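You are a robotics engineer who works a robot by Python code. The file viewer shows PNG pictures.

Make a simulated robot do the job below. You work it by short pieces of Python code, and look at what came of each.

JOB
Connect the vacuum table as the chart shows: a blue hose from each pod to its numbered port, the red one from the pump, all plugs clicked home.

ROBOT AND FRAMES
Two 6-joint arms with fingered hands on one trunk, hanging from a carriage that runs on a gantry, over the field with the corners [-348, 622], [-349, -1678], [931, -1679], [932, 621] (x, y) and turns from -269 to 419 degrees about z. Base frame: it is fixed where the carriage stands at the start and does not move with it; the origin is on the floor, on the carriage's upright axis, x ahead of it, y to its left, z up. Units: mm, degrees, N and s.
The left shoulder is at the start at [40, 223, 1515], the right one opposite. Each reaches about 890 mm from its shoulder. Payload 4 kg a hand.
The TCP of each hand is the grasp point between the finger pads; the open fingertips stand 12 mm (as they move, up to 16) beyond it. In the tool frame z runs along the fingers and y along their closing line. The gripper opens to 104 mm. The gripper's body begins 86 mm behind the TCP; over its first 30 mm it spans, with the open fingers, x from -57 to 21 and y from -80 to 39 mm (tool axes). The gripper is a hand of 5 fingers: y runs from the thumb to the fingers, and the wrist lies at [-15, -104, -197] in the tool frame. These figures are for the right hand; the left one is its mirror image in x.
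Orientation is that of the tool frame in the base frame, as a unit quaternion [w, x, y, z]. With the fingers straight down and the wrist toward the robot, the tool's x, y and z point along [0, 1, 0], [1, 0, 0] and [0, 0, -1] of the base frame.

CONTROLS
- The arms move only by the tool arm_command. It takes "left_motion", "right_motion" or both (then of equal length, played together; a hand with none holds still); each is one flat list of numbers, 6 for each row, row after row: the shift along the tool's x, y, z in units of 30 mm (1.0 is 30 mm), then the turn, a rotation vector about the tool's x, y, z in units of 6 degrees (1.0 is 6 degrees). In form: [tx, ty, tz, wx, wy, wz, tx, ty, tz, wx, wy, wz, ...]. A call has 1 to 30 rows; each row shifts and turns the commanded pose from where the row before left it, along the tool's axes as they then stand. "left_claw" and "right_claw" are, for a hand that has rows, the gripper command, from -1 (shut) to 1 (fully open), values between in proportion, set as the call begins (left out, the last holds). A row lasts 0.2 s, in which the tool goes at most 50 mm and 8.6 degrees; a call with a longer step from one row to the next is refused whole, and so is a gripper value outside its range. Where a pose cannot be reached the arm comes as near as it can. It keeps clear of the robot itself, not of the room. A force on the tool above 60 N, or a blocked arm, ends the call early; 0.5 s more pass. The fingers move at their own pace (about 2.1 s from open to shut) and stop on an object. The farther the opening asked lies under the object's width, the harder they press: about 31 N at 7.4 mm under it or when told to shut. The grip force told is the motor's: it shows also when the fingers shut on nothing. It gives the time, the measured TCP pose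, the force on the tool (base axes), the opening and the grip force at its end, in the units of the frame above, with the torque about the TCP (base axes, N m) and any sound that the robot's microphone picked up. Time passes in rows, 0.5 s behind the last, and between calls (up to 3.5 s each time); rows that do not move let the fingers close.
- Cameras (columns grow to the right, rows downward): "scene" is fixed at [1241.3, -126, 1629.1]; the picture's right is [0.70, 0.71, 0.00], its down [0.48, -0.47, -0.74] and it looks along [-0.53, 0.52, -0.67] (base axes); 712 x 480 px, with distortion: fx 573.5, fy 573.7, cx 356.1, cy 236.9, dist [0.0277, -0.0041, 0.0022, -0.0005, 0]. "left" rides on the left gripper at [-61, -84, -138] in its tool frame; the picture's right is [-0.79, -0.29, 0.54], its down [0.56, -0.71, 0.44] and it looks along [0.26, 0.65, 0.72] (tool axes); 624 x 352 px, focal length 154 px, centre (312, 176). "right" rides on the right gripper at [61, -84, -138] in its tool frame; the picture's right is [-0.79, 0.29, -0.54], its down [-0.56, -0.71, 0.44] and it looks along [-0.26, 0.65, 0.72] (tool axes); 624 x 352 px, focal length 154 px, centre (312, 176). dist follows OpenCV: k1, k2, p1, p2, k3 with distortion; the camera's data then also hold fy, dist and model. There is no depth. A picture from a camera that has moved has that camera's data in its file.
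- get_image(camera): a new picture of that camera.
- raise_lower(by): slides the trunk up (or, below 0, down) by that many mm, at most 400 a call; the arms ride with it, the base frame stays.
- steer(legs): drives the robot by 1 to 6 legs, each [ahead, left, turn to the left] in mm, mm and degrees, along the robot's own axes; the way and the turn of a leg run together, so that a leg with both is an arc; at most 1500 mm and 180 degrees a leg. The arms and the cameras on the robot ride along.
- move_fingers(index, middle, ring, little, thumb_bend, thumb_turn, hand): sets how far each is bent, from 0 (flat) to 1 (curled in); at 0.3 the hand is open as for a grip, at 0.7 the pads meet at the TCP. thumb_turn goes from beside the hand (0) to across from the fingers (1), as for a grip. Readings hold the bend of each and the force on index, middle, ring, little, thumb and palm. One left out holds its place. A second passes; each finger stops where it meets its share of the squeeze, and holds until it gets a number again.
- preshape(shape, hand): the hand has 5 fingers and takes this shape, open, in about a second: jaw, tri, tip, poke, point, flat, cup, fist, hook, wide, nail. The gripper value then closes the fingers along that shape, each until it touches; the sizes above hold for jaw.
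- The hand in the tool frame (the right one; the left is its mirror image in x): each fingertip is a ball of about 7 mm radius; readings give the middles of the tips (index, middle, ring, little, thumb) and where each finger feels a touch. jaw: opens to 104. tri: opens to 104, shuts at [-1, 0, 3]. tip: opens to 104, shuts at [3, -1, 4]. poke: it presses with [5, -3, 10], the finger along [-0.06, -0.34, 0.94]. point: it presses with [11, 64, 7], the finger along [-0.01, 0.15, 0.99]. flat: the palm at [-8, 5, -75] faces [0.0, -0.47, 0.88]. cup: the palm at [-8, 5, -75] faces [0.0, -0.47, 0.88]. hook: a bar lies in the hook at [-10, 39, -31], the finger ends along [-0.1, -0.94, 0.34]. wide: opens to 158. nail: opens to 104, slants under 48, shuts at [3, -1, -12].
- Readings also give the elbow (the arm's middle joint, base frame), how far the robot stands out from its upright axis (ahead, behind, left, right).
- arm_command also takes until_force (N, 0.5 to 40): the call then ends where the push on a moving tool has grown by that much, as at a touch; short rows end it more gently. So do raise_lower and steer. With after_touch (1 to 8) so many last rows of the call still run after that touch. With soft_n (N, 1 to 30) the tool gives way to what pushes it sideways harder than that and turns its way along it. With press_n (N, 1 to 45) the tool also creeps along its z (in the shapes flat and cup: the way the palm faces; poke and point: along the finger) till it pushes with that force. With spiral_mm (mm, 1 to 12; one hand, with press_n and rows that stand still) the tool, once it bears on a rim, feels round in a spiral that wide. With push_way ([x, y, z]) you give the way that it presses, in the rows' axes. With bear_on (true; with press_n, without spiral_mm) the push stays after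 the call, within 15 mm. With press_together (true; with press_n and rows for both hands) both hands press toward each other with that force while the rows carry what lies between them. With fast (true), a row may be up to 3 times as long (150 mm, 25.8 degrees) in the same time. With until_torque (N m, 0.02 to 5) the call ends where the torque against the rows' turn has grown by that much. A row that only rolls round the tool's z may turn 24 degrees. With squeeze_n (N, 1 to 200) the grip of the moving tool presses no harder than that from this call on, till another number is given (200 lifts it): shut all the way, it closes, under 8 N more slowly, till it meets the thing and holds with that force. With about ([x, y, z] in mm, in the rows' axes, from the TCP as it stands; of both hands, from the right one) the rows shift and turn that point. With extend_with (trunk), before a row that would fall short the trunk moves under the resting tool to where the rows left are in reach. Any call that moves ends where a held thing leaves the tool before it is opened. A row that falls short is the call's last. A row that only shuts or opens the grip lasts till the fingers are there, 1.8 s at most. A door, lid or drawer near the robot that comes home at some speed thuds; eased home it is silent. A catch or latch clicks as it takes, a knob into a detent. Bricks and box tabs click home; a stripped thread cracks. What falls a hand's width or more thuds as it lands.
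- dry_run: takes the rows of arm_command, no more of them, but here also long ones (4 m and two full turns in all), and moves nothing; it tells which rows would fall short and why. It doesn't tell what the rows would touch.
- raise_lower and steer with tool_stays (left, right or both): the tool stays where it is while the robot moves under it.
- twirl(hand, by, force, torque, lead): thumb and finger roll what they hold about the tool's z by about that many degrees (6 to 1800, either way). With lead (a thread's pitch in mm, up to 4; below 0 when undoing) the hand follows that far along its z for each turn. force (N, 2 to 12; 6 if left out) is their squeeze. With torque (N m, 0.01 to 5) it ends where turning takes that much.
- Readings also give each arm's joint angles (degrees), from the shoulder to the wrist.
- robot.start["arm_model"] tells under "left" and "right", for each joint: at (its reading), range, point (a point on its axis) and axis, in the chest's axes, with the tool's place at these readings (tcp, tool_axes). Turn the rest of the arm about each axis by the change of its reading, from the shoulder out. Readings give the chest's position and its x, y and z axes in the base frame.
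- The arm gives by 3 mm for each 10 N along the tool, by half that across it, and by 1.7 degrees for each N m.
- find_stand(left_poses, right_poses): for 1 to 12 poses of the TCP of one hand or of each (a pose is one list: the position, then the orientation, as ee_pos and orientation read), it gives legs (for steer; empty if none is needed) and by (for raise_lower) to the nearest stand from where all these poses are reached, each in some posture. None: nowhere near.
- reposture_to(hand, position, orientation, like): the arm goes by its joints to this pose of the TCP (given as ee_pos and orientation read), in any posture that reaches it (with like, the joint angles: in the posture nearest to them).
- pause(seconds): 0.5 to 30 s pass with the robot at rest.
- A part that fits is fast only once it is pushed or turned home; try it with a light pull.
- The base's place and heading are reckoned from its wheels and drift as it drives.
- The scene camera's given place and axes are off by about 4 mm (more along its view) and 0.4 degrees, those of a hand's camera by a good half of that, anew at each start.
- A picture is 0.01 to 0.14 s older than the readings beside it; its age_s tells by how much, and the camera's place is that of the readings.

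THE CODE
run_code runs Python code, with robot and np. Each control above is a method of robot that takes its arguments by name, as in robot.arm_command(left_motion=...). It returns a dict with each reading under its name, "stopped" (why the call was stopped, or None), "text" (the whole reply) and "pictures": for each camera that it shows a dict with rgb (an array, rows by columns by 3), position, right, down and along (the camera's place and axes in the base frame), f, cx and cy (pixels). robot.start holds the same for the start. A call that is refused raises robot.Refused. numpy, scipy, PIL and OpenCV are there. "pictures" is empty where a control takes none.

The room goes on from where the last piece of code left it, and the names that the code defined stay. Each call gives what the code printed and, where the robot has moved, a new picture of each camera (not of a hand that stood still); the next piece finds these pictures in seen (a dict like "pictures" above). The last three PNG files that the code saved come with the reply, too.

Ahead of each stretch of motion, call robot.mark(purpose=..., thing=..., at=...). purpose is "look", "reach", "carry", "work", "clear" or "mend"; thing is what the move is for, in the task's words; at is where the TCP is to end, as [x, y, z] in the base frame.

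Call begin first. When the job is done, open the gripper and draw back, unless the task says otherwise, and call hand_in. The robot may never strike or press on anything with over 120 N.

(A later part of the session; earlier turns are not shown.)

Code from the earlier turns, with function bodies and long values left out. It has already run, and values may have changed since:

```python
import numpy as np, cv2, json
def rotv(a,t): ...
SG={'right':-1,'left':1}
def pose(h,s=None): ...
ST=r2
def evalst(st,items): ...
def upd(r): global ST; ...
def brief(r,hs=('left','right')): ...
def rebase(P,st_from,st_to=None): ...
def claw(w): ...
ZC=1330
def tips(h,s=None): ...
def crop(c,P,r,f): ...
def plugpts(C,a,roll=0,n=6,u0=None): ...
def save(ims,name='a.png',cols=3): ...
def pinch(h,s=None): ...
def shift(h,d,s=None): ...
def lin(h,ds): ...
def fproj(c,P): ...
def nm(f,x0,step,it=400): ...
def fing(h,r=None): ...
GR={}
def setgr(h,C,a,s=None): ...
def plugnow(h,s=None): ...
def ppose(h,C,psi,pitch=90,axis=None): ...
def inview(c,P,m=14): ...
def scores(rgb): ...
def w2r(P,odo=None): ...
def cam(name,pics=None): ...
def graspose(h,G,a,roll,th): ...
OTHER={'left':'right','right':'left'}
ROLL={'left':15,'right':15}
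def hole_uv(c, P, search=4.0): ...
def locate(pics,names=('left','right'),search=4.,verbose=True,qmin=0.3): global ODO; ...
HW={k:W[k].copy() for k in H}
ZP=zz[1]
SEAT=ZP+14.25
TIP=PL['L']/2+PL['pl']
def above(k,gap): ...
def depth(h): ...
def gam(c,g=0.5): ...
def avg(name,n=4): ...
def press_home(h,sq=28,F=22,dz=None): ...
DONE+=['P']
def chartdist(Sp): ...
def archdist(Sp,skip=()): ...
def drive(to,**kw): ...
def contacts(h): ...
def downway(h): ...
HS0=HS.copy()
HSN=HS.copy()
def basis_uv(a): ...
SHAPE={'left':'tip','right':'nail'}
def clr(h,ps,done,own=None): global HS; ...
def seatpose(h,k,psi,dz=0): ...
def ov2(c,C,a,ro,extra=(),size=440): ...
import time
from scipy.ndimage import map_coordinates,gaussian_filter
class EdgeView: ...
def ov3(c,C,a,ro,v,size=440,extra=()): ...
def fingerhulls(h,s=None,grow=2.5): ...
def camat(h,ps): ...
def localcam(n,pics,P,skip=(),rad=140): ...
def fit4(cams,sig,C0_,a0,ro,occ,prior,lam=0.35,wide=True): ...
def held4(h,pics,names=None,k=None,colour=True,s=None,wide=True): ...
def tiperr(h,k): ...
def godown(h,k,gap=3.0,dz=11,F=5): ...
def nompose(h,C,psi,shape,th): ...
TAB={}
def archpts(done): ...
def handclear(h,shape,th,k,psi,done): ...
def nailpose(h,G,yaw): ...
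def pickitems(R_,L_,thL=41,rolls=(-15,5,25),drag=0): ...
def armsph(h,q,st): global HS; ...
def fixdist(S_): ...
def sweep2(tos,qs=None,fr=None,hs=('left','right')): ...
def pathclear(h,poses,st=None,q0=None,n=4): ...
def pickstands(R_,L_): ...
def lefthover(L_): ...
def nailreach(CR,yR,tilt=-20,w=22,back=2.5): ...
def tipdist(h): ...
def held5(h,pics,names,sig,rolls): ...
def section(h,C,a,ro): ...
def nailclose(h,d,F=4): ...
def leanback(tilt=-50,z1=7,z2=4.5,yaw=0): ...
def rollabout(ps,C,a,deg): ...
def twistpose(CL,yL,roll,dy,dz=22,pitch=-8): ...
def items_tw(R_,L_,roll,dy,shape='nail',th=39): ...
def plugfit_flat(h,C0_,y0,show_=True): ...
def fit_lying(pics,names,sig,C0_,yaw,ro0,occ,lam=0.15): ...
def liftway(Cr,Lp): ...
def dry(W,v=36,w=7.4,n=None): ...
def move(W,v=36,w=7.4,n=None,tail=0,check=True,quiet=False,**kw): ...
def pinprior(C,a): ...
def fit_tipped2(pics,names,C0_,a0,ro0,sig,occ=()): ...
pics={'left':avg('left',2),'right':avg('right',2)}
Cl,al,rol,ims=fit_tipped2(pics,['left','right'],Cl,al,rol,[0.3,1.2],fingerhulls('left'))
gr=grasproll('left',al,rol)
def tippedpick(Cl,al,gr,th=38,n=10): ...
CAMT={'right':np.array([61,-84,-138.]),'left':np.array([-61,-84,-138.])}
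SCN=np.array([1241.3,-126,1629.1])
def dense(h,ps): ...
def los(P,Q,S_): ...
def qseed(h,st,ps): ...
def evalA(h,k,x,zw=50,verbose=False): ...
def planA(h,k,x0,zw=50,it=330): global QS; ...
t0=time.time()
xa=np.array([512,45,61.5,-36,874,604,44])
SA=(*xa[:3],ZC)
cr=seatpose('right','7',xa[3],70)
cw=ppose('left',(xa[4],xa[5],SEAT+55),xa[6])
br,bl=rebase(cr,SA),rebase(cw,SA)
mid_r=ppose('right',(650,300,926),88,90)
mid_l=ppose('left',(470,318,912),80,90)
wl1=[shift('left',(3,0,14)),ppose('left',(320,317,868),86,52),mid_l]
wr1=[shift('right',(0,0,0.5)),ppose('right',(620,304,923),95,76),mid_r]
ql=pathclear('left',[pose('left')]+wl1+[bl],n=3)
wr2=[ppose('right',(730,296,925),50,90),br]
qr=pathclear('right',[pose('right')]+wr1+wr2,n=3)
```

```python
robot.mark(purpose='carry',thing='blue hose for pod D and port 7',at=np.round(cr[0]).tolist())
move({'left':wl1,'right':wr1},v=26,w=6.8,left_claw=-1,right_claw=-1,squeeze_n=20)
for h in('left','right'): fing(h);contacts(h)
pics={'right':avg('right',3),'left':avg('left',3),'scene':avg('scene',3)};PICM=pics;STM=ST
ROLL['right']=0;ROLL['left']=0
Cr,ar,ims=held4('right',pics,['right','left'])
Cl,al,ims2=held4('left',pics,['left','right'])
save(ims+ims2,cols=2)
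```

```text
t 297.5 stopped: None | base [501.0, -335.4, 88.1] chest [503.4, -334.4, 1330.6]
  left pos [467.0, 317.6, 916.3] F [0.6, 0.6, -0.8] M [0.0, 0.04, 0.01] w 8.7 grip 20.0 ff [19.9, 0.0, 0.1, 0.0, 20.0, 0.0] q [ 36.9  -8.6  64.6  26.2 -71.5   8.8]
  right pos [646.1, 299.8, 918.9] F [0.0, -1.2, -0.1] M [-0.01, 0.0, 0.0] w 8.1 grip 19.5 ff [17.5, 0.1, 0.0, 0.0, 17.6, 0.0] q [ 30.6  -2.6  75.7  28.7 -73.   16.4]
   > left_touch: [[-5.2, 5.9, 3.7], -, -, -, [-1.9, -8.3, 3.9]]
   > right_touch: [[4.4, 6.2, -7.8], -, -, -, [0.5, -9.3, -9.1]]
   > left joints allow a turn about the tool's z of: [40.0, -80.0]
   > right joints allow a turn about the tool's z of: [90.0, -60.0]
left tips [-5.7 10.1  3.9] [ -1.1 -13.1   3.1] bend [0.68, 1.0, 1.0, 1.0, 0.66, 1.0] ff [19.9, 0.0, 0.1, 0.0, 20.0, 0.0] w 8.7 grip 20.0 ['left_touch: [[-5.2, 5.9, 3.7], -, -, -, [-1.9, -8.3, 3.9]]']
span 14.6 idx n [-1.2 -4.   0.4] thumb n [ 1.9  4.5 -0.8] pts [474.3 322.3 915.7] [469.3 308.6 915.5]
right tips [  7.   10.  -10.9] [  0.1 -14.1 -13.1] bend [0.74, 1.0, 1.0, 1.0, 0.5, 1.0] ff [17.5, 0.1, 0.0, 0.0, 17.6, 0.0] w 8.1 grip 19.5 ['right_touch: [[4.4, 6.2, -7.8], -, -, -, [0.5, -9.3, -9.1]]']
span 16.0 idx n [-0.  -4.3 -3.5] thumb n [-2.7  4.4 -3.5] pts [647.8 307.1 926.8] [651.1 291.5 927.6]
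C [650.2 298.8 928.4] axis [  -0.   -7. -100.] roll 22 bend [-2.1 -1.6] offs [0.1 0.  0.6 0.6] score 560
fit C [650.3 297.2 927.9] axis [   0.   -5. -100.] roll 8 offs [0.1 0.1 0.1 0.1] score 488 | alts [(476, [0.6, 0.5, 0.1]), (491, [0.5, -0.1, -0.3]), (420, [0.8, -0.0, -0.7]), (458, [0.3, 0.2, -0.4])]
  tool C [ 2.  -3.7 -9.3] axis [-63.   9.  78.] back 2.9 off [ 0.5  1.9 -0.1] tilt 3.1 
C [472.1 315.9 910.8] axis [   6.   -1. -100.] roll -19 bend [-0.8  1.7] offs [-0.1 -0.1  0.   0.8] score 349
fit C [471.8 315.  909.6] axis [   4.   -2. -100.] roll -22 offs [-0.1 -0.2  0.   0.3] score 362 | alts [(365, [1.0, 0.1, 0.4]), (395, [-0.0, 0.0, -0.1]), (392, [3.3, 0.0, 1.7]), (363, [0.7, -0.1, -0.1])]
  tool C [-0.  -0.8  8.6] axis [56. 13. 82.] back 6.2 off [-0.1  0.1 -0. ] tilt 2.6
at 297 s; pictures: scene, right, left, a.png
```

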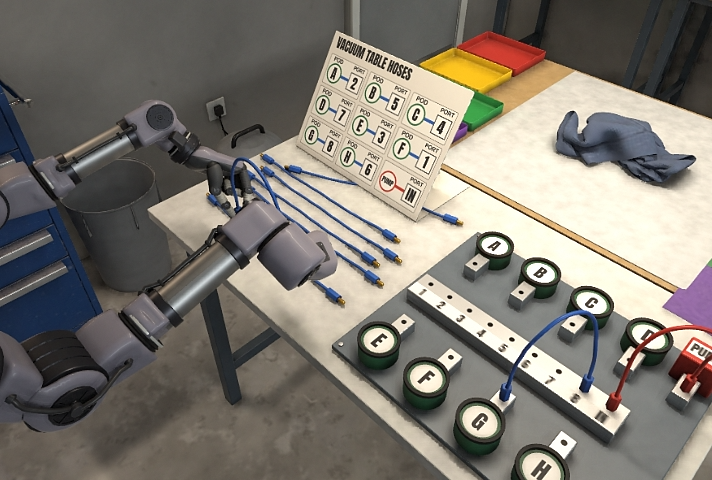

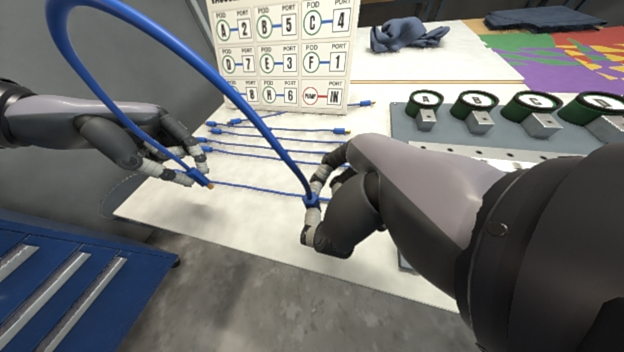

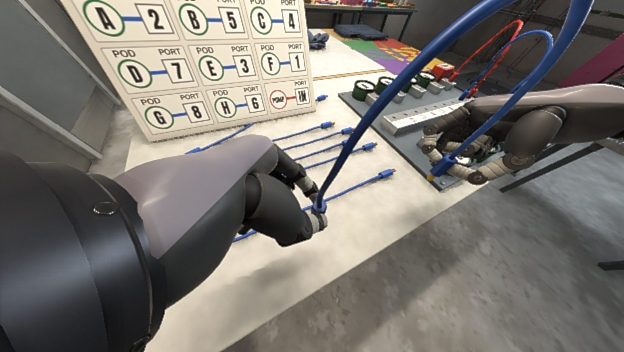

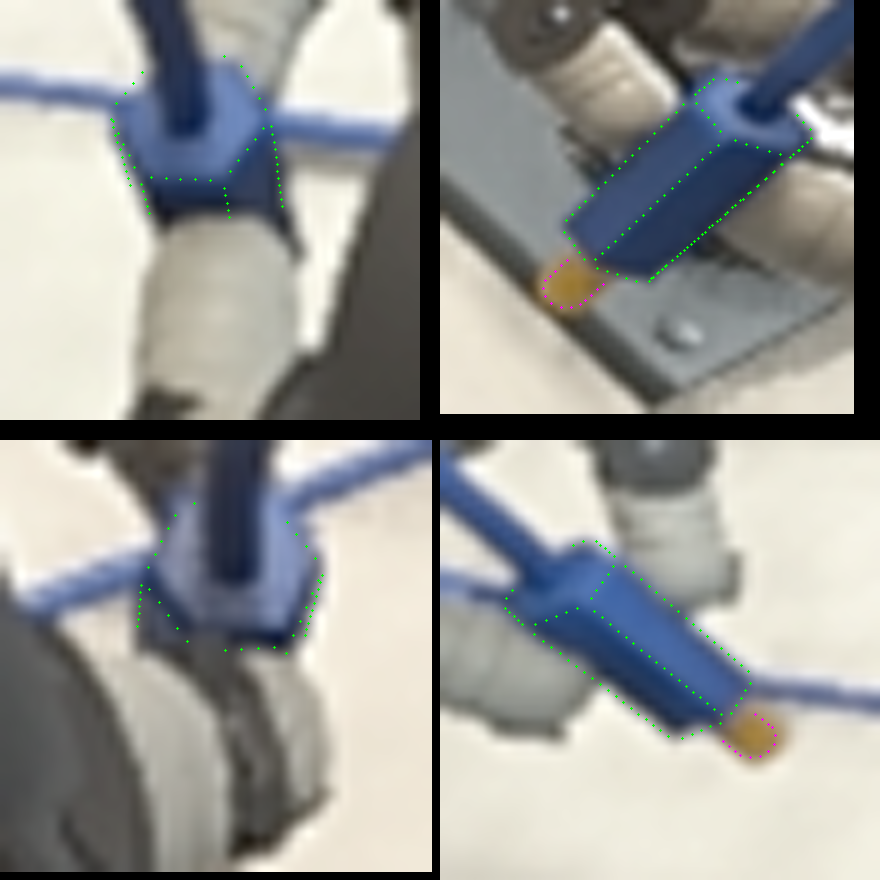

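```python
_init3=EdgeView.__init__
def _init4(s,c,C,a,ro,occ=(),bend=(0,0)):
    _init3(s,c,C,a,ro);U=s.U;hh,ww=s.shape
    im=cv2.copyMakeBorder(c['rgb'],200,200,200,200,cv2.BORDER_REPLICATE)[s.o[1]+200:s.o[1]+200+hh//U,s.o[0]+200:s.o[0]+200+ww//U]
    bl=scores(cv2.resize(im,None,fx=U,fy=U,interpolation=cv2.INTER_LINEAR))['blue'].astype('f')
    s.inner=gaussian_filter(cv2.erode(bl,cv2.getStructuringElement(cv2.MORPH_ELLIPSE,(2*U+3,2*U+3))),U*0.3)
    P,T,ids=s.samples(C,a,ro);b,_=plugpts(C,a,ro);hull=cv2.convexHull(fproj(c,b).astype('f'))
    s.isin=np.array([k<3 and cv2.pointPolygonTest(hull,(float(p[0]),float(p[1])),True)>1.5 for p,k in zip(fproj(c,P),ids[:,0])])
def _score4(s,C,a,ro,off):
    P,T,_=s.samples(C,a,ro);P=P[s.keep];T=T[s.keep];uv=fproj(s.c,P)+off;t=fproj(s.c,P+T*0.3)+off-uv;t/=np.linalg.norm(t,axis=1,keepdims=True)+1e-9
    q=((uv-s.o+.5)*s.U-.5)[:,::-1].T;e=0;e2=0
    for gx,gy in s.g:
        x,y=map_coordinates(gx,q,order=1,mode='nearest'),map_coordinates(gy,q,order=1,mode='nearest');e=e+(x*t[:,1]-y*t[:,0])**2;e2=e2+(x*t[:,0]+y*t[:,1])**2
    g=np.sqrt(np.maximum(e-0.7*e2,0));g=np.where(s.isin[s.keep],2.0*g*map_coordinates(s.inner,q,order=1,mode='nearest')**2,g)
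    return (s.w[s.keep]*np.log1p(g/8)).sum()
EdgeView.__init__=_init4;EdgeView.score=_score4
setgr('right',Cr,ar);setgr('left',Cl+[0,0,1.2],al)
Cr,ar,ims=held4('right',pics,['right','left'],colour=False);Cl,al,ims2=held4('left',pics,['left','right'],colour=False)
setgr('right',Cr,ar);setgr('left',Cl,al);GRM=dict(GR)
save(ims+ims2,cols=2)
cr=seatpose('right','7',xa[3],70);cw=ppose('left',(xa[4],xa[5],SEAT+55),xa[6]);br,bl=rebase(cr,SA),rebase(cw,SA)
move({'right':[ppose('right',(730,298,925),48,90),br],'left':[bl]},v=26,w=7.2)
sweep2(SA)
drive(SA[:3])
for h in('left','right'): fing(h);contacts(h)
```

```text
fit C [650.2 297.1 927.9] axis [  -0.   -6. -100.] roll 9 offs [0.1 0.  0.1 0. ] score 509 | alts [(504, [-0.0, -0.0, -0.1]), (431, [1.0, -0.1, -0.6]), (457, [0.2, 0.4, -0.1]), (476, [-0.2, -0.1, -0.4])]
  tool C [ 2.1 -3.8 -9.3] axis [-62.   9.  78.] back 2.9 off [ 0.6  2.  -0.1] tilt 3.3 
fit C [471.8 314.8 909.7] axis [   6.   -2. -100.] roll -23 offs [-0.  -0.2  0.1  0.2] score 399 | alts [(361, [0.2, 0.2, 0.1]), (365, [0.0, -0.1, -0.2]), (365, [0.6, -0.1, 0.4]), (358, [0.6, -0.0, -0.1])]
  tool C [-0.  -1.   8.5] axis [55. 12. 82.] back 6.1 off [ 0.   0.2 -0. ] tilt 3.4 
t 300.8 stopped: None | base [501.0, -335.4, 88.1] chest [503.3, -334.1, 1330.6]
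  right pos [821.6, 326.4, 915.7] F [0.0, -0.9, 0.5] M [-0.01, -0.04, 0.0] w 8.1 grip 20.2 ff [17.6, 0.1, 0.0, 0.1, 17.7, 0.0] q [ 30.7  -9.   59.4 -51.1 -68.8 125.5]
  left pos [571.6, 333.1, 917.2] F [-0.6, -0.1, -0.7] M [-0.02, 0.02, 0.0] w 8.5 grip 19.9 ff [19.7, 0.0, 0.0, 0.0, 19.7, 0.0] q [ 50.4 -17.2  38.9  22.5 -61.5   0.8]
   > left_touch: [[-5.6, 5.4, 4.1], -, -, -, [0.0, -8.1, 2.3]]
   > right_touch: [[4.2, 5.6, -7.9], -, -, -, [0.0, -8.9, -10.1]]
   > left joints allow a turn about the tool's z of: [10.0, -40.0]
   > right joints allow a turn about the tool's z of: [70.0, -80.0]
 sweep left chart 117 arches [450, 430, 410, 391, 373, 356, 339, 324, 310, 298] min 259 fixed 65
 sweep right chart 321 arches [188, 166, 145, 124, 102, 81, 61, 43, 29, 24] min 11 fixed 49
t 303.6 stopped: None | base [509.8, 47.0, 61.7] chest [508.6, 40.0, 1330.3]
   > left_touch: [[-4.7, 6.0, 4.2], -, -, -, [-0.6, -8.2, 2.9]]
   > right_touch: [[3.6, 6.4, -7.5], -, -, -, [2.1, -9.2, -10.0]]
[ 508.6   40.    61.8 1330.3]
left tips [-5.7 10.1  3.9] [  1.  -11.9   1.6] bend [0.68, 1.0, 1.0, 1.0, 0.66, 1.0] ff [19.8, 0.1, 0.0, 0.0, 19.8, 0.1] w 8.4 grip 19.4 ['left_touch: [[-4.7, 6.0, 4.2], -, -, -, [-0.6, -8.2, 2.9]]']
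span 14.8 idx n [-3.5 -2.4 -0.3] thumb n [ 4.1  1.  -0.6] pts [873.3 606.5 915.9] [860.2 599.6 916.5]
right tips [  6.9   9.5 -12.1] [  0.1 -14.1 -13.1] bend [0.74, 1.0, 1.0, 1.0, 0.5, 1.0] ff [17.5, 0.0, 0.0, 0.1, 17.5, 0.0] w 8.1 grip 20.1 ['right_touch: [[3.6, 6.4, -7.5], -, -, -, [2.1, -9.2, -10.0]]']
span 15.9 idx n [-2.7  2.3 -5.4] thumb n [ 5.9  0.  -1.6] pts [1090.   487.2  921.7] [1075.9  494.   924.1]
at 304 s; pictures: scene, right, left, a.png
```

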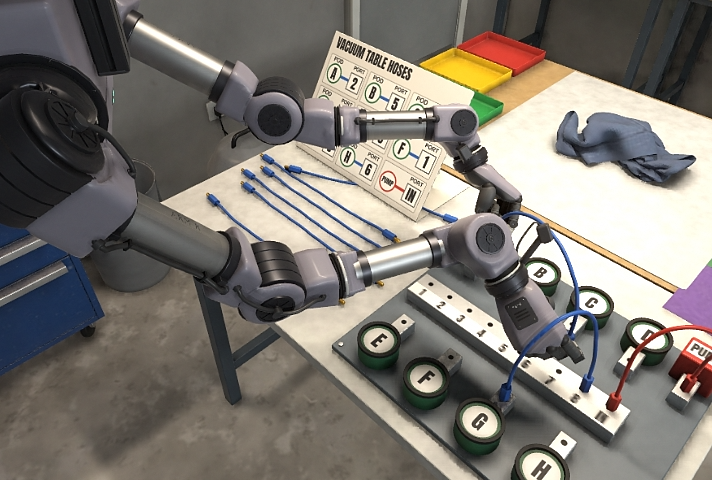

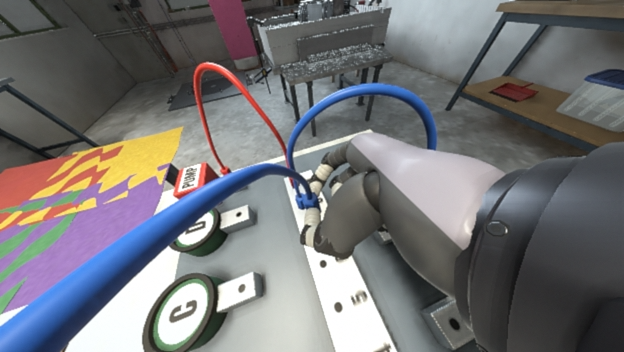

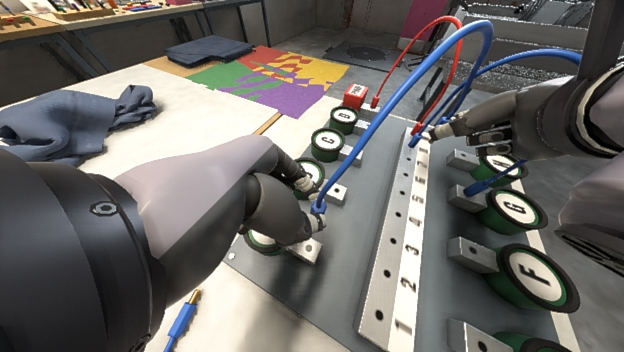

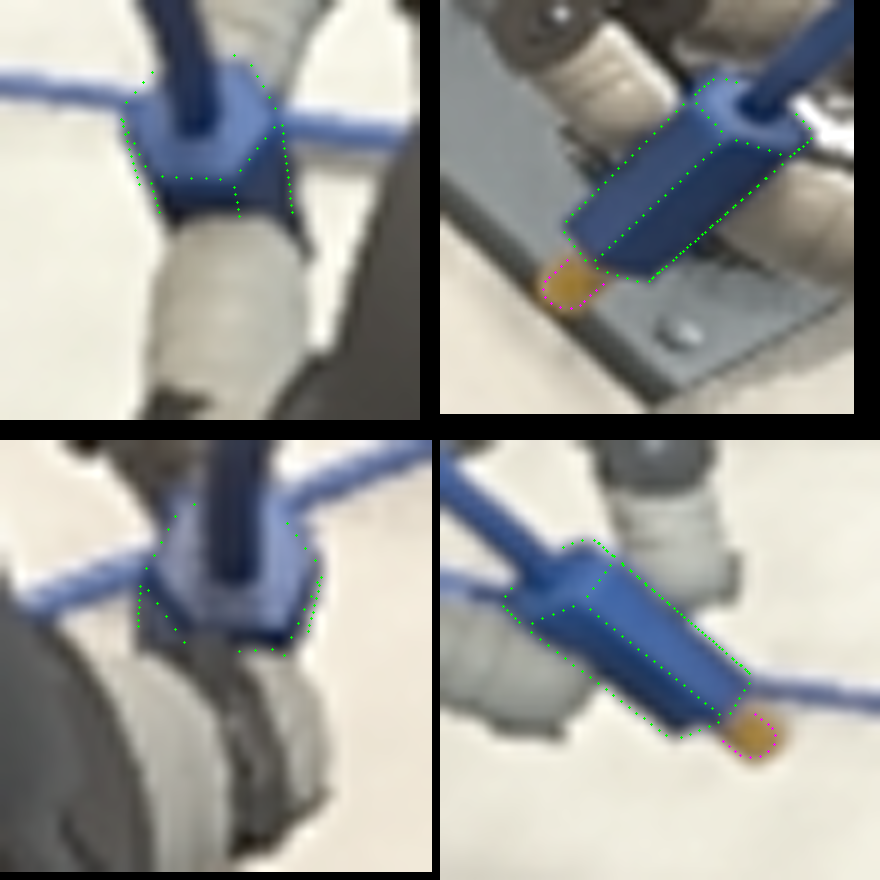

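```python
pics={'right':avg('right',4),'left':avg('left',4),'scene':avg('scene',3)}
locate(pics)
Cr,ar,ims=held4('right',pics,['right','left'],colour=False)
def owncrop(p,h,r=20,f=11):
    u,v=(312,206) if h=='right' else (317,210)
    return cv2.resize(gam(p[h],0.7)['rgb'][v-r:v+r,u-r:u+r],None,fx=f,fy=f,interpolation=cv2.INTER_CUBIC)
save(ims+[ov2(cam('scene',pics),Cr,ar,ROLL['right']),owncrop(PICM,'right'),owncrop(pics,'right')],cols=3)
```

```text
ODO [0.53, 0.03, -0.15] l1(-0.1,-0.0) l2(0.1,-0.0) l3(0.3,-0.1) l4(0.7,-0.4) l5(1.0,-0.4) l6(1.2,-0.4) l7(1.1,-0.3) lA(0.8,0.6) lB(1.1,0.6) lF(0.1,-1.2) lH(1.1,-1.3) r5(-1.4,0.6) r6(-1.2,0.7) rC(-1.0,1.0) rD(-0.9,1.0) rF(-1.9,0.0)
fit C [1081.9  491.3  925.9] axis [ 15.  -1. -99.] roll 25 offs [-0.2  0.1  0.2 -0.5] score 246 | alts [(222, [-3.9, -2.5, -1.3]), (211, [-2.3, -1.0, 1.8]), (223, [-0.2, -0.1, -0.1]), (217, [-2.2, -2.2, 0.1])]
  tool C [  4.6  -3.  -11. ] axis [-55.  22.  81.] back 0.5 off [-0.4 -1.9 -0. ] tilt 8.9
at 304 s; pictures: a.png
```

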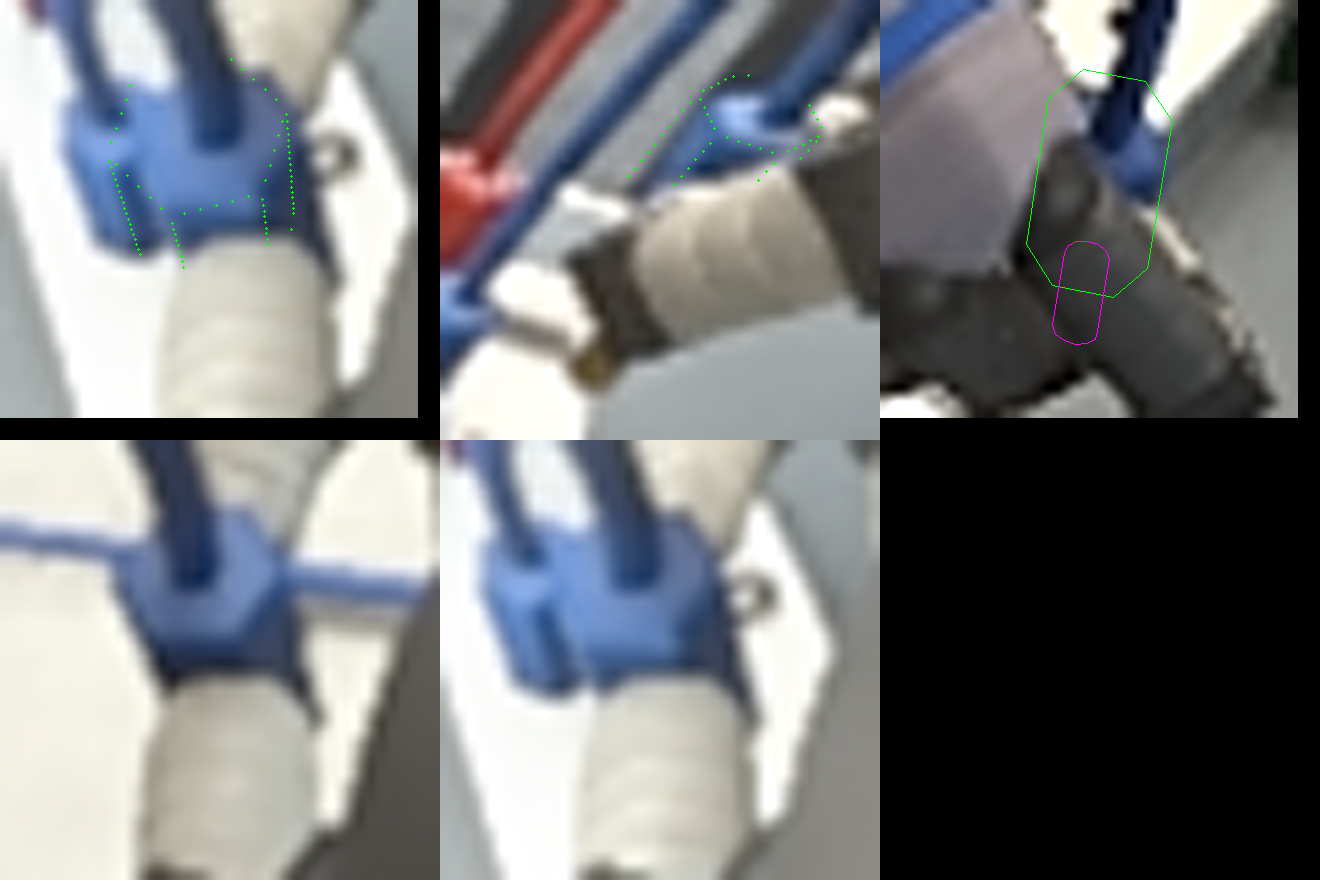

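```python
GR.update(GRM);ROLL['right']=9+124;locate(pics,names=('right',));psiR=-36
hp=ppose('right',above('7',7),psiR);print('clear',clr('right',seatpose('right','7',psiR),DONE,'7'));pathclear('right',[pose('right'),hp])
robot.mark(purpose='carry',thing='blue hose plug to port 7',at=np.round(hp[0]).tolist())
move({'right':[hp]},v=20);fing('right')
pics={'right':avg('right',5),'left':avg('left',6),'scene':avg('scene',3)}
locate(pics,names=('right',));C,a=plugnow('right');print('tip-hole',C+a*TIP-w2r(HW['7']))
def tipview(n,h,k,r=12,f=18,g=0.7):
    c,m=localcam(n,pics,w2r(HW[k]),skip=(k,));H_=w2r(HW[k]);im,o=crop(gam(c,g),H_+[0,0,8],r,f);C,a=plugnow(h);tp=lambda P:tuple(int(x) for x in (fproj(c,P)[0]-o+.5)*f)
    t=np.linspace(0,2*np.pi,16);[cv2.circle(im,tp(H_+4*np.array([np.cos(x),np.sin(x),0])),1,(255,0,0),-1) for x in t]
    cv2.circle(im,tp(H_),2,(255,0,0),-1);cv2.circle(im,tp(C+a*(TIP-3)),2,(0,255,0),-1);cv2.line(im,tp(H_),tp(H_+[0,0,20]),(255,0,0),1);cv2.line(im,tp(C+a*(TIP-3)),tp(C-a*14.25),(0,255,0),1)
    return im
save([tipview('left','right','7'),tipview('scene','right','7'),owncrop(PICM,'right'),owncrop(pics,'right')],cols=2)
```

```text
ODO [1.97, -1.34, -0.05] r5(0.0,-0.2) r6(0.2,-0.0) rC(0.1,0.3) rD(0.2,0.4) rF(-0.4,-0.9)
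clear 8.316661015346881
 path right margin 7.1 arches [13, 16, 16, 17, 18] fixed [51, 42, 33, 23, 15] chart 309
t 304.9 stopped: None | base [509.8, 47.3, 61.7] chest [508.8, 40.5, 1330.3]
  right pos [1088.8, 495.2, 866.8] F [-0.1, -0.2, 0.4] M [-0.01, -0.01, 0.01] w 8.1 grip 20.4 ff [17.5, 0.1, 0.0, 0.0, 17.6, 0.1] q [ 31.6  -7.8  48.5 -53.7 -61.9 134. ]
   > left_touch: [[-5.2, 5.7, 4.6], -, -, -, [-1.2, -8.0, 3.7]]
   > right_touch: [[4.2, 6.6, -8.5], -, -, -, [1.8, -9.1, -10.1]]
   > right joints allow a turn about the tool's z of: [60.0, -80.0]
right tips [  6.9   9.5 -12.1] [  0.1 -14.1 -13.1] bend [0.74, 1.0, 1.0, 1.0, 0.5, 1.0] ff [17.5, 0.1, 0.0, 0.0, 17.6, 0.1] w 8.1 grip 20.4 ['right_touch: [[4.2, 6.6, -8.5], -, -, -, [1.8, -9.1, -10.1]]']
ODO [1.19, -1.06, -0.19] r5(-0.1,-0.1) rC(0.1,0.1) rD(-0.0,0.1)
tip-hole [-0.8 -2.8  7. ]
  local left [1.08, -0.47] 4
  local scene [0.01, -0.01] 2
at 305 s; pictures: scene, right, a.png
```

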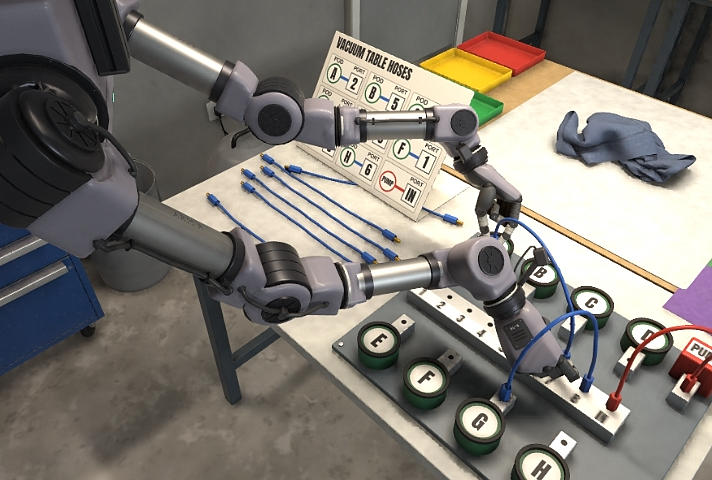

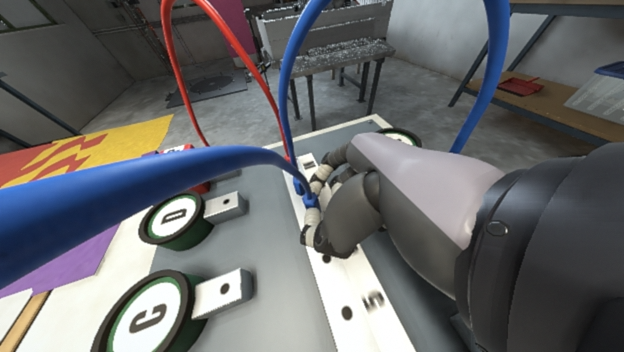

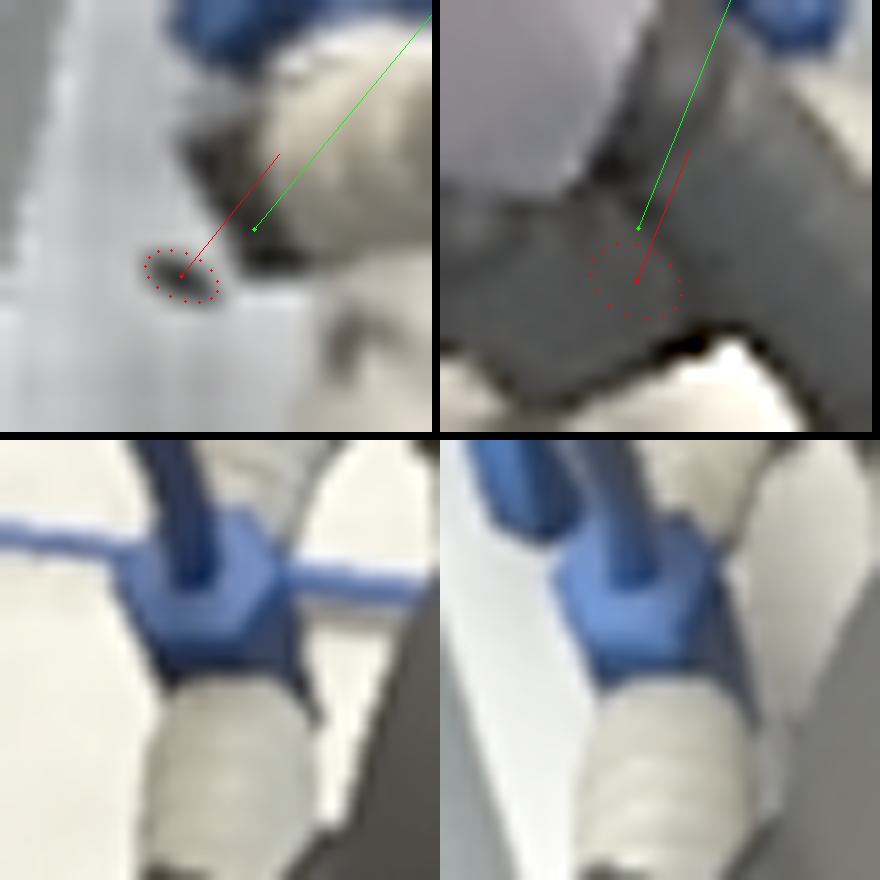

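```python
robot.mark(purpose='work',thing='blue hose plug into port 7',at=np.round(seatpose('right','7',psiR)[0]).tolist())
r=godown('right','7',F=4.5);print(tiperr('right','7'))
pics={'right':avg('right',5),'left':avg('left',6),'scene':avg('scene',3)}
save([tipview('left','right','7'),owncrop(pics,'right')],cols=2)
```

```text
before descent [-1.5 -1.6 -3.4]
t 307.1 stopped: stopped in row 5 (right hand): the force on the tool changed by as much as was asked; the commanded pose now lies on the row's line, as far along as the tool got | base [509.8, 47.3, 61.7] chest [507.9, 41.2, 1330.3]
  right pos [1089.3, 498.5, 860.4] F [-0.3, 0.0, 1.8] M [-0.01, -0.05, 0.0] w 8.4 grip 20.3 ff [18.0, 0.0, 0.0, 0.1, 18.2, 0.0] q [ 32.3  -7.7  45.9 -54.4 -60.8 135.7]
   > left_touch: [[-4.8, 6.2, 4.6], -, -, -, [-1.3, -7.9, 3.7]]
   > right_touch: [[3.9, 6.0, -9.3], -, -, -, [1.4, -8.8, -9.8]]
   > right joints allow a turn about the tool's z of: [60.0, -80.0]
   > stopped in row 5 (right hand): the force on the tool changed by as much as was asked; the commanded pose now lies on the row's line, as far along as the tool got
right tips [  6.9   9.5 -12.1] [  0.1 -14.1 -13.1] bend [0.74, 1.0, 1.0, 1.0, 0.5, 1.0] ff [18.0, 0.0, 0.0, 0.1, 18.2, 0.0] w 8.4 grip 20.3 ['right_touch: [[3.9, 6.0, -9.3], -, -, -, [1.4, -8.8, -9.8]]']
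depth -0.7 tip xy [1084.4  496.9]
[ 0.3 -0.5 -0.7]
  local left [0.6, -0.5] 4
at 307 s; pictures: scene, right, a.png
```

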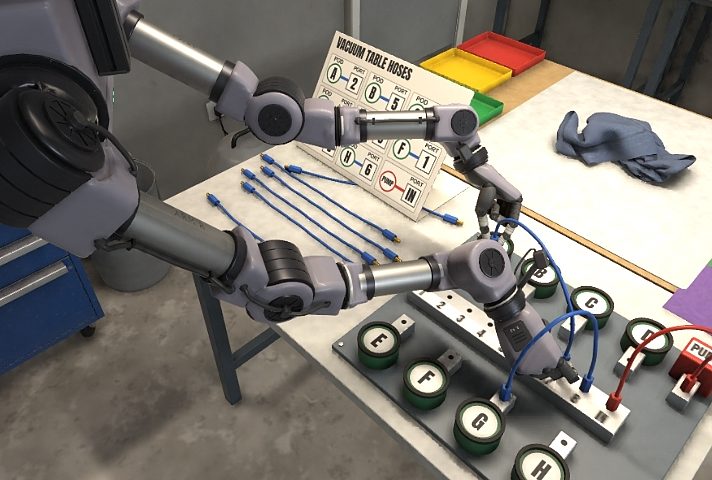

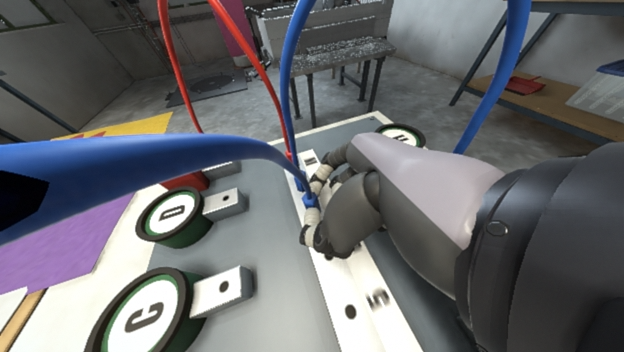

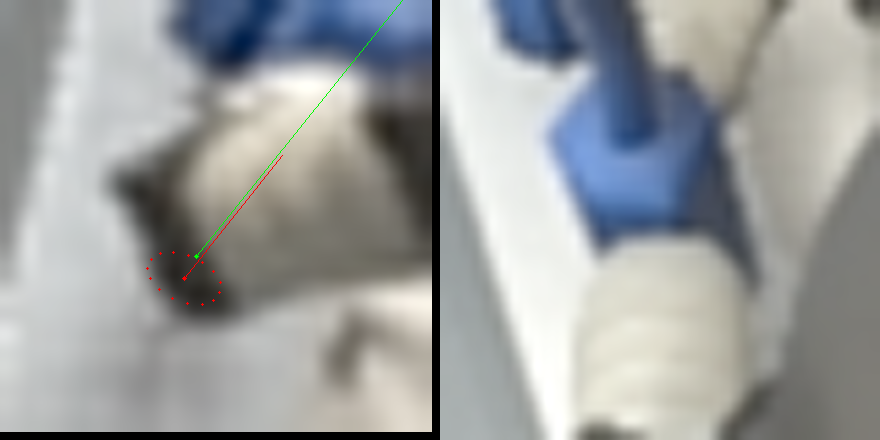

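```python
pics={'right':avg('right',8),'left':avg('left',6),'scene':avg('scene',3)}
c=cam('right',pics)
for k in ('5','6','C','D','H','F'):
    Q=w2r(HW[k])
    if inview(c,Q,8): uv,q,dd=hole_uv(c,Q,4.);print(k,round(q,2),dd)
C0_,a0=plugnow('right');ROLL['right']=9+124
def ownfit(h,pics,C0_,a0,ro,touch=False):
    P,R=pose(h);ft=np.array(ST[h+'_fingertips']);c=cam(h,pics);piv=P+R@(ft[0]+ft[4])/2;yax=R@(ft[0]-ft[4]);yax/=np.linalg.norm(yax)
    d0=piv-C0_
    def prior(C,a):
        d=piv-C;o=(d-a*(d@a))-(d0-a0*(d0@a0));return 1.0*(o@o)+1.0*(d@a-d0@a0)**2+(np.degrees((a-a0)@yax)/3)**2+(0.7*((C+a*TIP)[2]-ZP+0.3)**2 if touch else 0)
    C,a,ro,cs,vs=fit4([c],[0.15],C0_,a0,ro,fingerhulls(h),prior,lam=0.0,wide=False);vs[0].c=cs[0]
    print('own: tool C',R.T@(C-P),'axis',np.round(R.T@a*100),'tip',C+a*TIP);return C,a,ov3(cs[0],C,a,ro,vs[0],size=600)
u,v=basis_uv(a0);print(u,v)
best=None
for ro in (0,20,40):
    C,a,im=ownfit('right',pics,C0_,a0,ro,True);print('   tip-hole',C+a*TIP-w2r(HW['7']));ims=[im] if ro==0 else ims+[im]
save(ims)
```

```text
5 0.74 [-0.4 -0.4]
6 -0.05 [ 3.7 -3.8]
C 0.73 [-0.   0.3]
D 0.82 [0.2 0.3]
H 0 None
F -0.13 [ 4.2 -1.8]
[1. 0. 0.] [-0.  1.  0.]
fit C [1084.3  496.4  868.8] axis [  -3.   -6. -100.] roll 4 offs [ 0. -0.] score 107 | alts [(108, [0.2, 0.4, 0.0]), (104, [-0.1, 0.1, -0.0])]
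own: tool C [ 1.5 -3.5 -9.2] axis [-67.  10.  74.] tip [1083.6  494.7  840.1]
   tip-hole [-1.2 -1.6  0.3]
fit C [1084.6  496.5  868.9] axis [  -2.   -6. -100.] roll 5 offs [ 0. -0.] score 102 | alts [(94, [-0.7, -0.1, -0.3]), (90, [-0.7, -0.4, -0.2])]
own: tool C [ 1.7 -3.4 -9.2] axis [-67.  11.  74.] tip [1084.1  494.7  840.2]
   tip-hole [-0.6 -1.7  0.4]
fit C [1084.3  495.9  868.9] axis [  -2.   -9. -100.] roll 55 offs [ 0. -0.] score 90 | alts [(85, [0.2, 1.5, -0.2]), (80, [0.7, 2.1, -0.3])]
own: tool C [ 1.3 -3.2 -9.6] axis [-68.  12.  72.] tip [1083.8  493.4  840.3]
   tip-hole [-1.  -3.   0.5]
at 307 s; pictures: a.png
```

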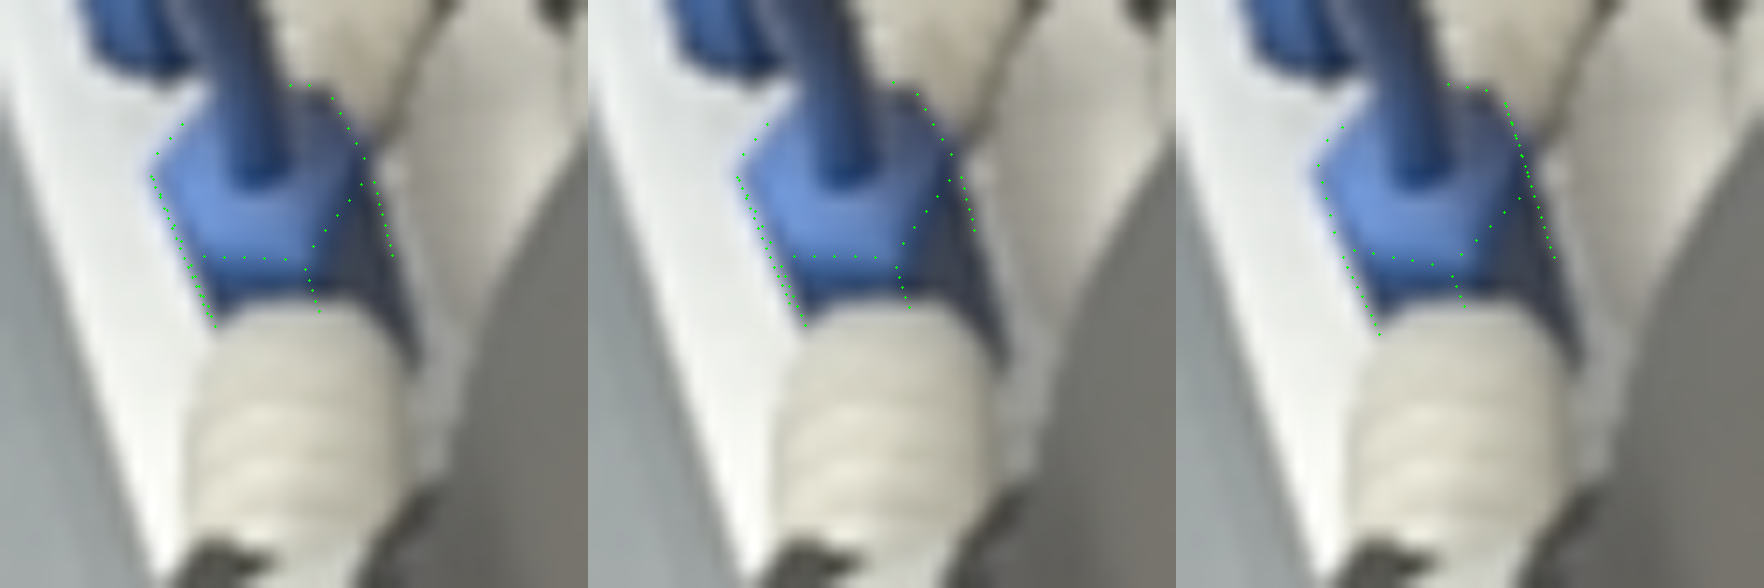

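```python
C,a,im=ownfit('right',pics,C0_,a0,4,True);setgr('right',C,a)
def slide(h,d,n=3,F=1.6,still=3):
    r=upd(robot.arm_command(**{h+'_motion':lin(h,[(d[0]/n,d[1]/n,0)]*n+[(0,0,0)]*still),h+'_claw':-1},press_n=F,push_way=downway(h),squeeze_n=25));print('F',r[h+'_contact_force'],'depth %.1f'%depth(h),r['time_s'],r['stopped']);return r
r=slide('right',(1.3,2.1));print(tiperr('right','7'))
pics={'right':avg('right',6)};C0_,a0=plugnow('right');C,a,im=ownfit('right',pics,C0_,a0,4);print('tip-hole',C+a*TIP-w2r(HW['7']));save([im])
```

```text
fit C [1084.3  496.4  868.8] axis [  -3.   -6. -100.] roll 4 offs [ 0. -0.] score 107 | alts [(111, [0.6, -0.1, 0.1]), (106, [-0.2, -0.5, 0.1])]
own: tool C [ 1.5 -3.5 -9.2] axis [-67.  10.  74.] tip [1083.6  494.8  840.1]
F [0.5, 0.0, -0.6] depth 0.5 308.4 None
[ 0.3 -0.1  0.5]
fit C [1085.1  496.5  868.3] axis [  -4.   -6. -100.] roll 5 offs [ 0. -0.] score 100 | alts [(94, [-0.3, -0.3, 0.0]), (87, [-0.1, -0.1, -0.0])]
own: tool C [  0.7  -2.7 -10.4] axis [-68.   9.  73.] tip [1083.9  494.7  839.7]
tip-hole [-0.8 -1.7 -0.2]
at 308 s; pictures: scene, a.png
```

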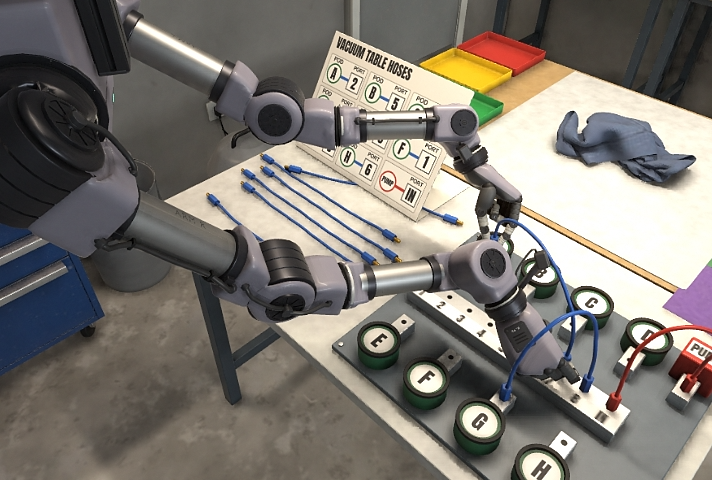

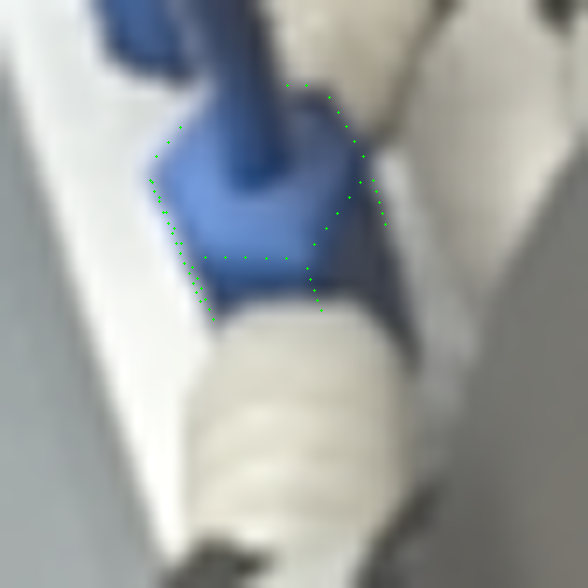

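```python
r=upd(robot.arm_command(right_motion=lin('right',[(0,0.1,-1.6)]*6),until_force=5.5));brief(r,['right']);print('depth %.1f'%depth('right'),tiperr('right','7'))
```

```text
t 310.3 stopped: stopped in row 6 (right hand): the force on the tool changed by as much as was asked; the commanded pose now lies on the row's line, as far along as the tool got | base [509.8, 47.3, 61.7] chest [507.9, 41.1, 1330.3]
  right pos [1091.3, 499.9, 852.3] F [0.2, 0.3, 0.9] M [0.03, 0.0, -0.02] w 8.0 grip 24.9 ff [22.6, 0.0, 0.0, 0.0, 23.0, 0.0] q [ 33.2  -7.4  42.9 -55.1 -59.5 137.6]
   > left_touch: [[-5.1, 5.2, 4.6], -, -, -, [-1.2, -7.8, 3.2]]
   > right_touch: [[3.3, 6.5, -7.1], -, -, -, [0.8, -9.3, -8.9]]
   > right joints allow a turn about the tool's z of: [60.0, -80.0]
   > stopped in row 6 (right hand): the force on the tool changed by as much as was asked; the commanded pose now lies on the row's line, as far along as the tool got
depth 7.8 [-0.9  0.2  7.8]
at 310 s; pictures: scene, right
```

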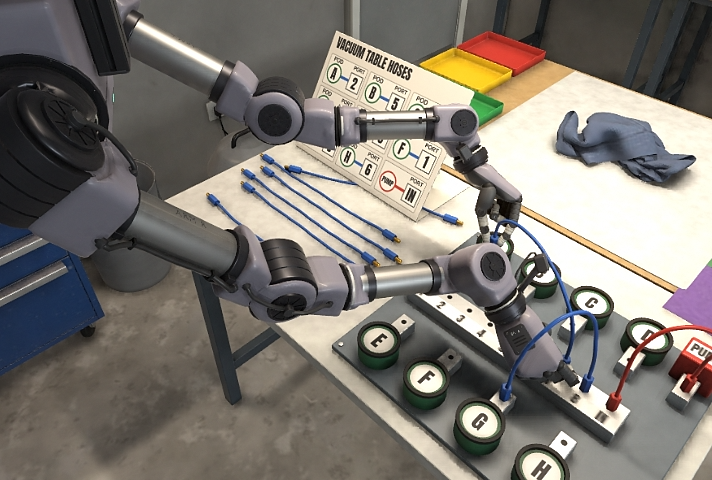

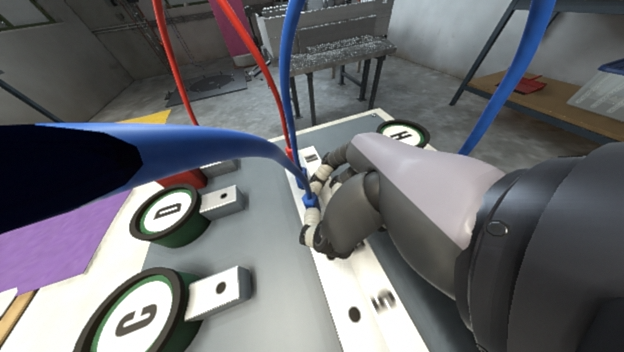

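```python
def pulltest2(h,pull=6.5):
    f0=ST[h+'_contact_force'][2];dz=f0*(0.62 if f0>12 else 0.47)+pull*0.45+0.8;d0=depth(h)
    r=upd(robot.arm_command(**{h+'_motion':lin(h,[(0,0,dz/3)]*3+[(0,0,0)]*2)}))
    print('pull %.1f mm: F'%dz,r[h+'_contact_force'],'depth %.1f -> %.1f'%(d0,depth(h)),'w',r[h+'_gripper_width'],[l for l in r['text'].split('\n') if 'heard' in l or 'left the tool' in l]);return r
r=press_home('right',sq=28,F=21)
if 'snap' in r['text']: pulltest2('right')
```

```text
t 312.4 stopped: None | base [509.8, 47.3, 61.7] chest [508.4, 41.6, 1330.3]
  right pos [1092.2, 503.2, 842.6] F [-2.0, -1.6, 14.5] M [-0.01, 0.05, -0.01] w 9.8 grip 27.6 ff [26.2, 0.0, 0.1, 0.0, 27.2, 0.0] q [ 33.9  -7.2  39.6 -56.3 -57.7 140.4]
   > left_touch: [[-5.1, 6.1, 3.8], -, -, -, [-0.9, -8.2, 2.5]]
   > right_touch: [[3.2, 4.9, -8.0], -, -, -, [-0.8, -8.8, -8.2]]
   > right joints allow a turn about the tool's z of: [60.0, -80.0]
right tips [  6.1   9.9 -12.7] [ -0.6 -13.6 -14.1] bend [0.74, 1.0, 1.0, 1.0, 0.5, 1.0] ff [26.2, 0.0, 0.1, 0.0, 27.2, 0.0] w 9.8 grip 27.6 ['right_touch: [[3.2, 4.9, -8.0], -, -, -, [-0.8, -8.8, -8.2]]']
depth 17.6
at 312 s; pictures: scene, right
```

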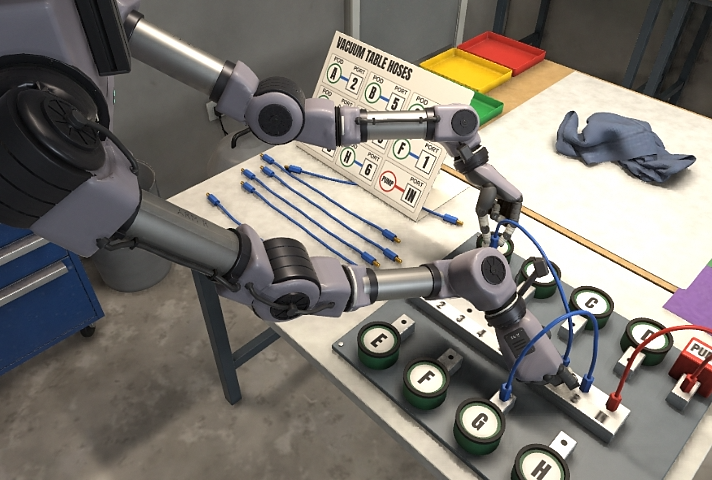

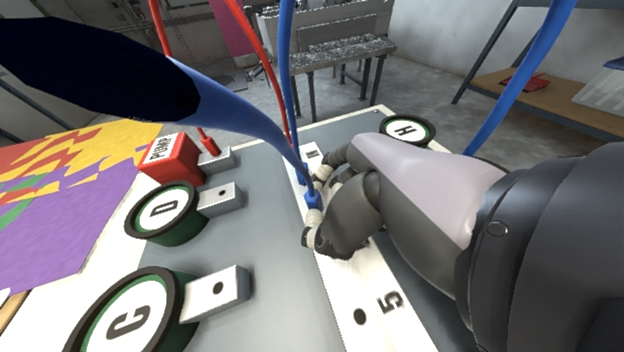

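```python
pics={'right':avg('right',6),'left':avg('left',5),'scene':avg('scene',4)}
def seatfit(k,pics,names,d0=12,ro=4,sig=None,occ=()):
    H_=w2r(HW[k]);cams=[localcam(n,pics,H_,skip=(k,))[0] for n in names]
    def prior(C,a):
        t=(C[2]-ZP)/-a[2];p=(C+a*t)[:2]-H_[:2];return 2.0*(p@p)+(np.degrees(np.arccos(-a[2]))/2.5)**2
    C,a,ro,cs,vs=fit4(cams,sig or [0.3]*len(names),H_+[0,0,TIP-d0+1],np.array([0,1e-4,-1.]),ro,occ,prior,lam=0.1)
    for v,c in zip(vs,cs): v.c=c
    print('depth %.1f'%(ZP-(C+a*TIP)[2]));return C,a,ro,[ov3(c,C,a,ro,v,size=440) for c,v in zip(cs,vs)]
C,a,ro,ims=seatfit('7',pics,['right','scene'],11,occ=fingerhulls('right'));print(tips('right')[[0,4]]-C)
save(ims+[crop(gam(cam('left',pics),0.7),C,18,12)[0]])
```

```text
local right [-1.14, 0.33] 2
  local scene [0.04, -0.02] 1
fit C [1085.3  497.5  859.9] axis [  -1.   -5. -100.] roll 4 offs [0.2 0.  0.3 0. ] score 184 | alts [(152, [-0.1, -0.2, -0.2]), (129, [-0.0, 0.2, 0.2]), (141, [-0.0, -0.7, -0.8]), (145, [-0.1, -0.2, -0.3])]
depth 8.6
[[13.9 -3.4 -4.5]
 [-8.9  5.5 -5.7]]
at 312 s; pictures: a.png
```

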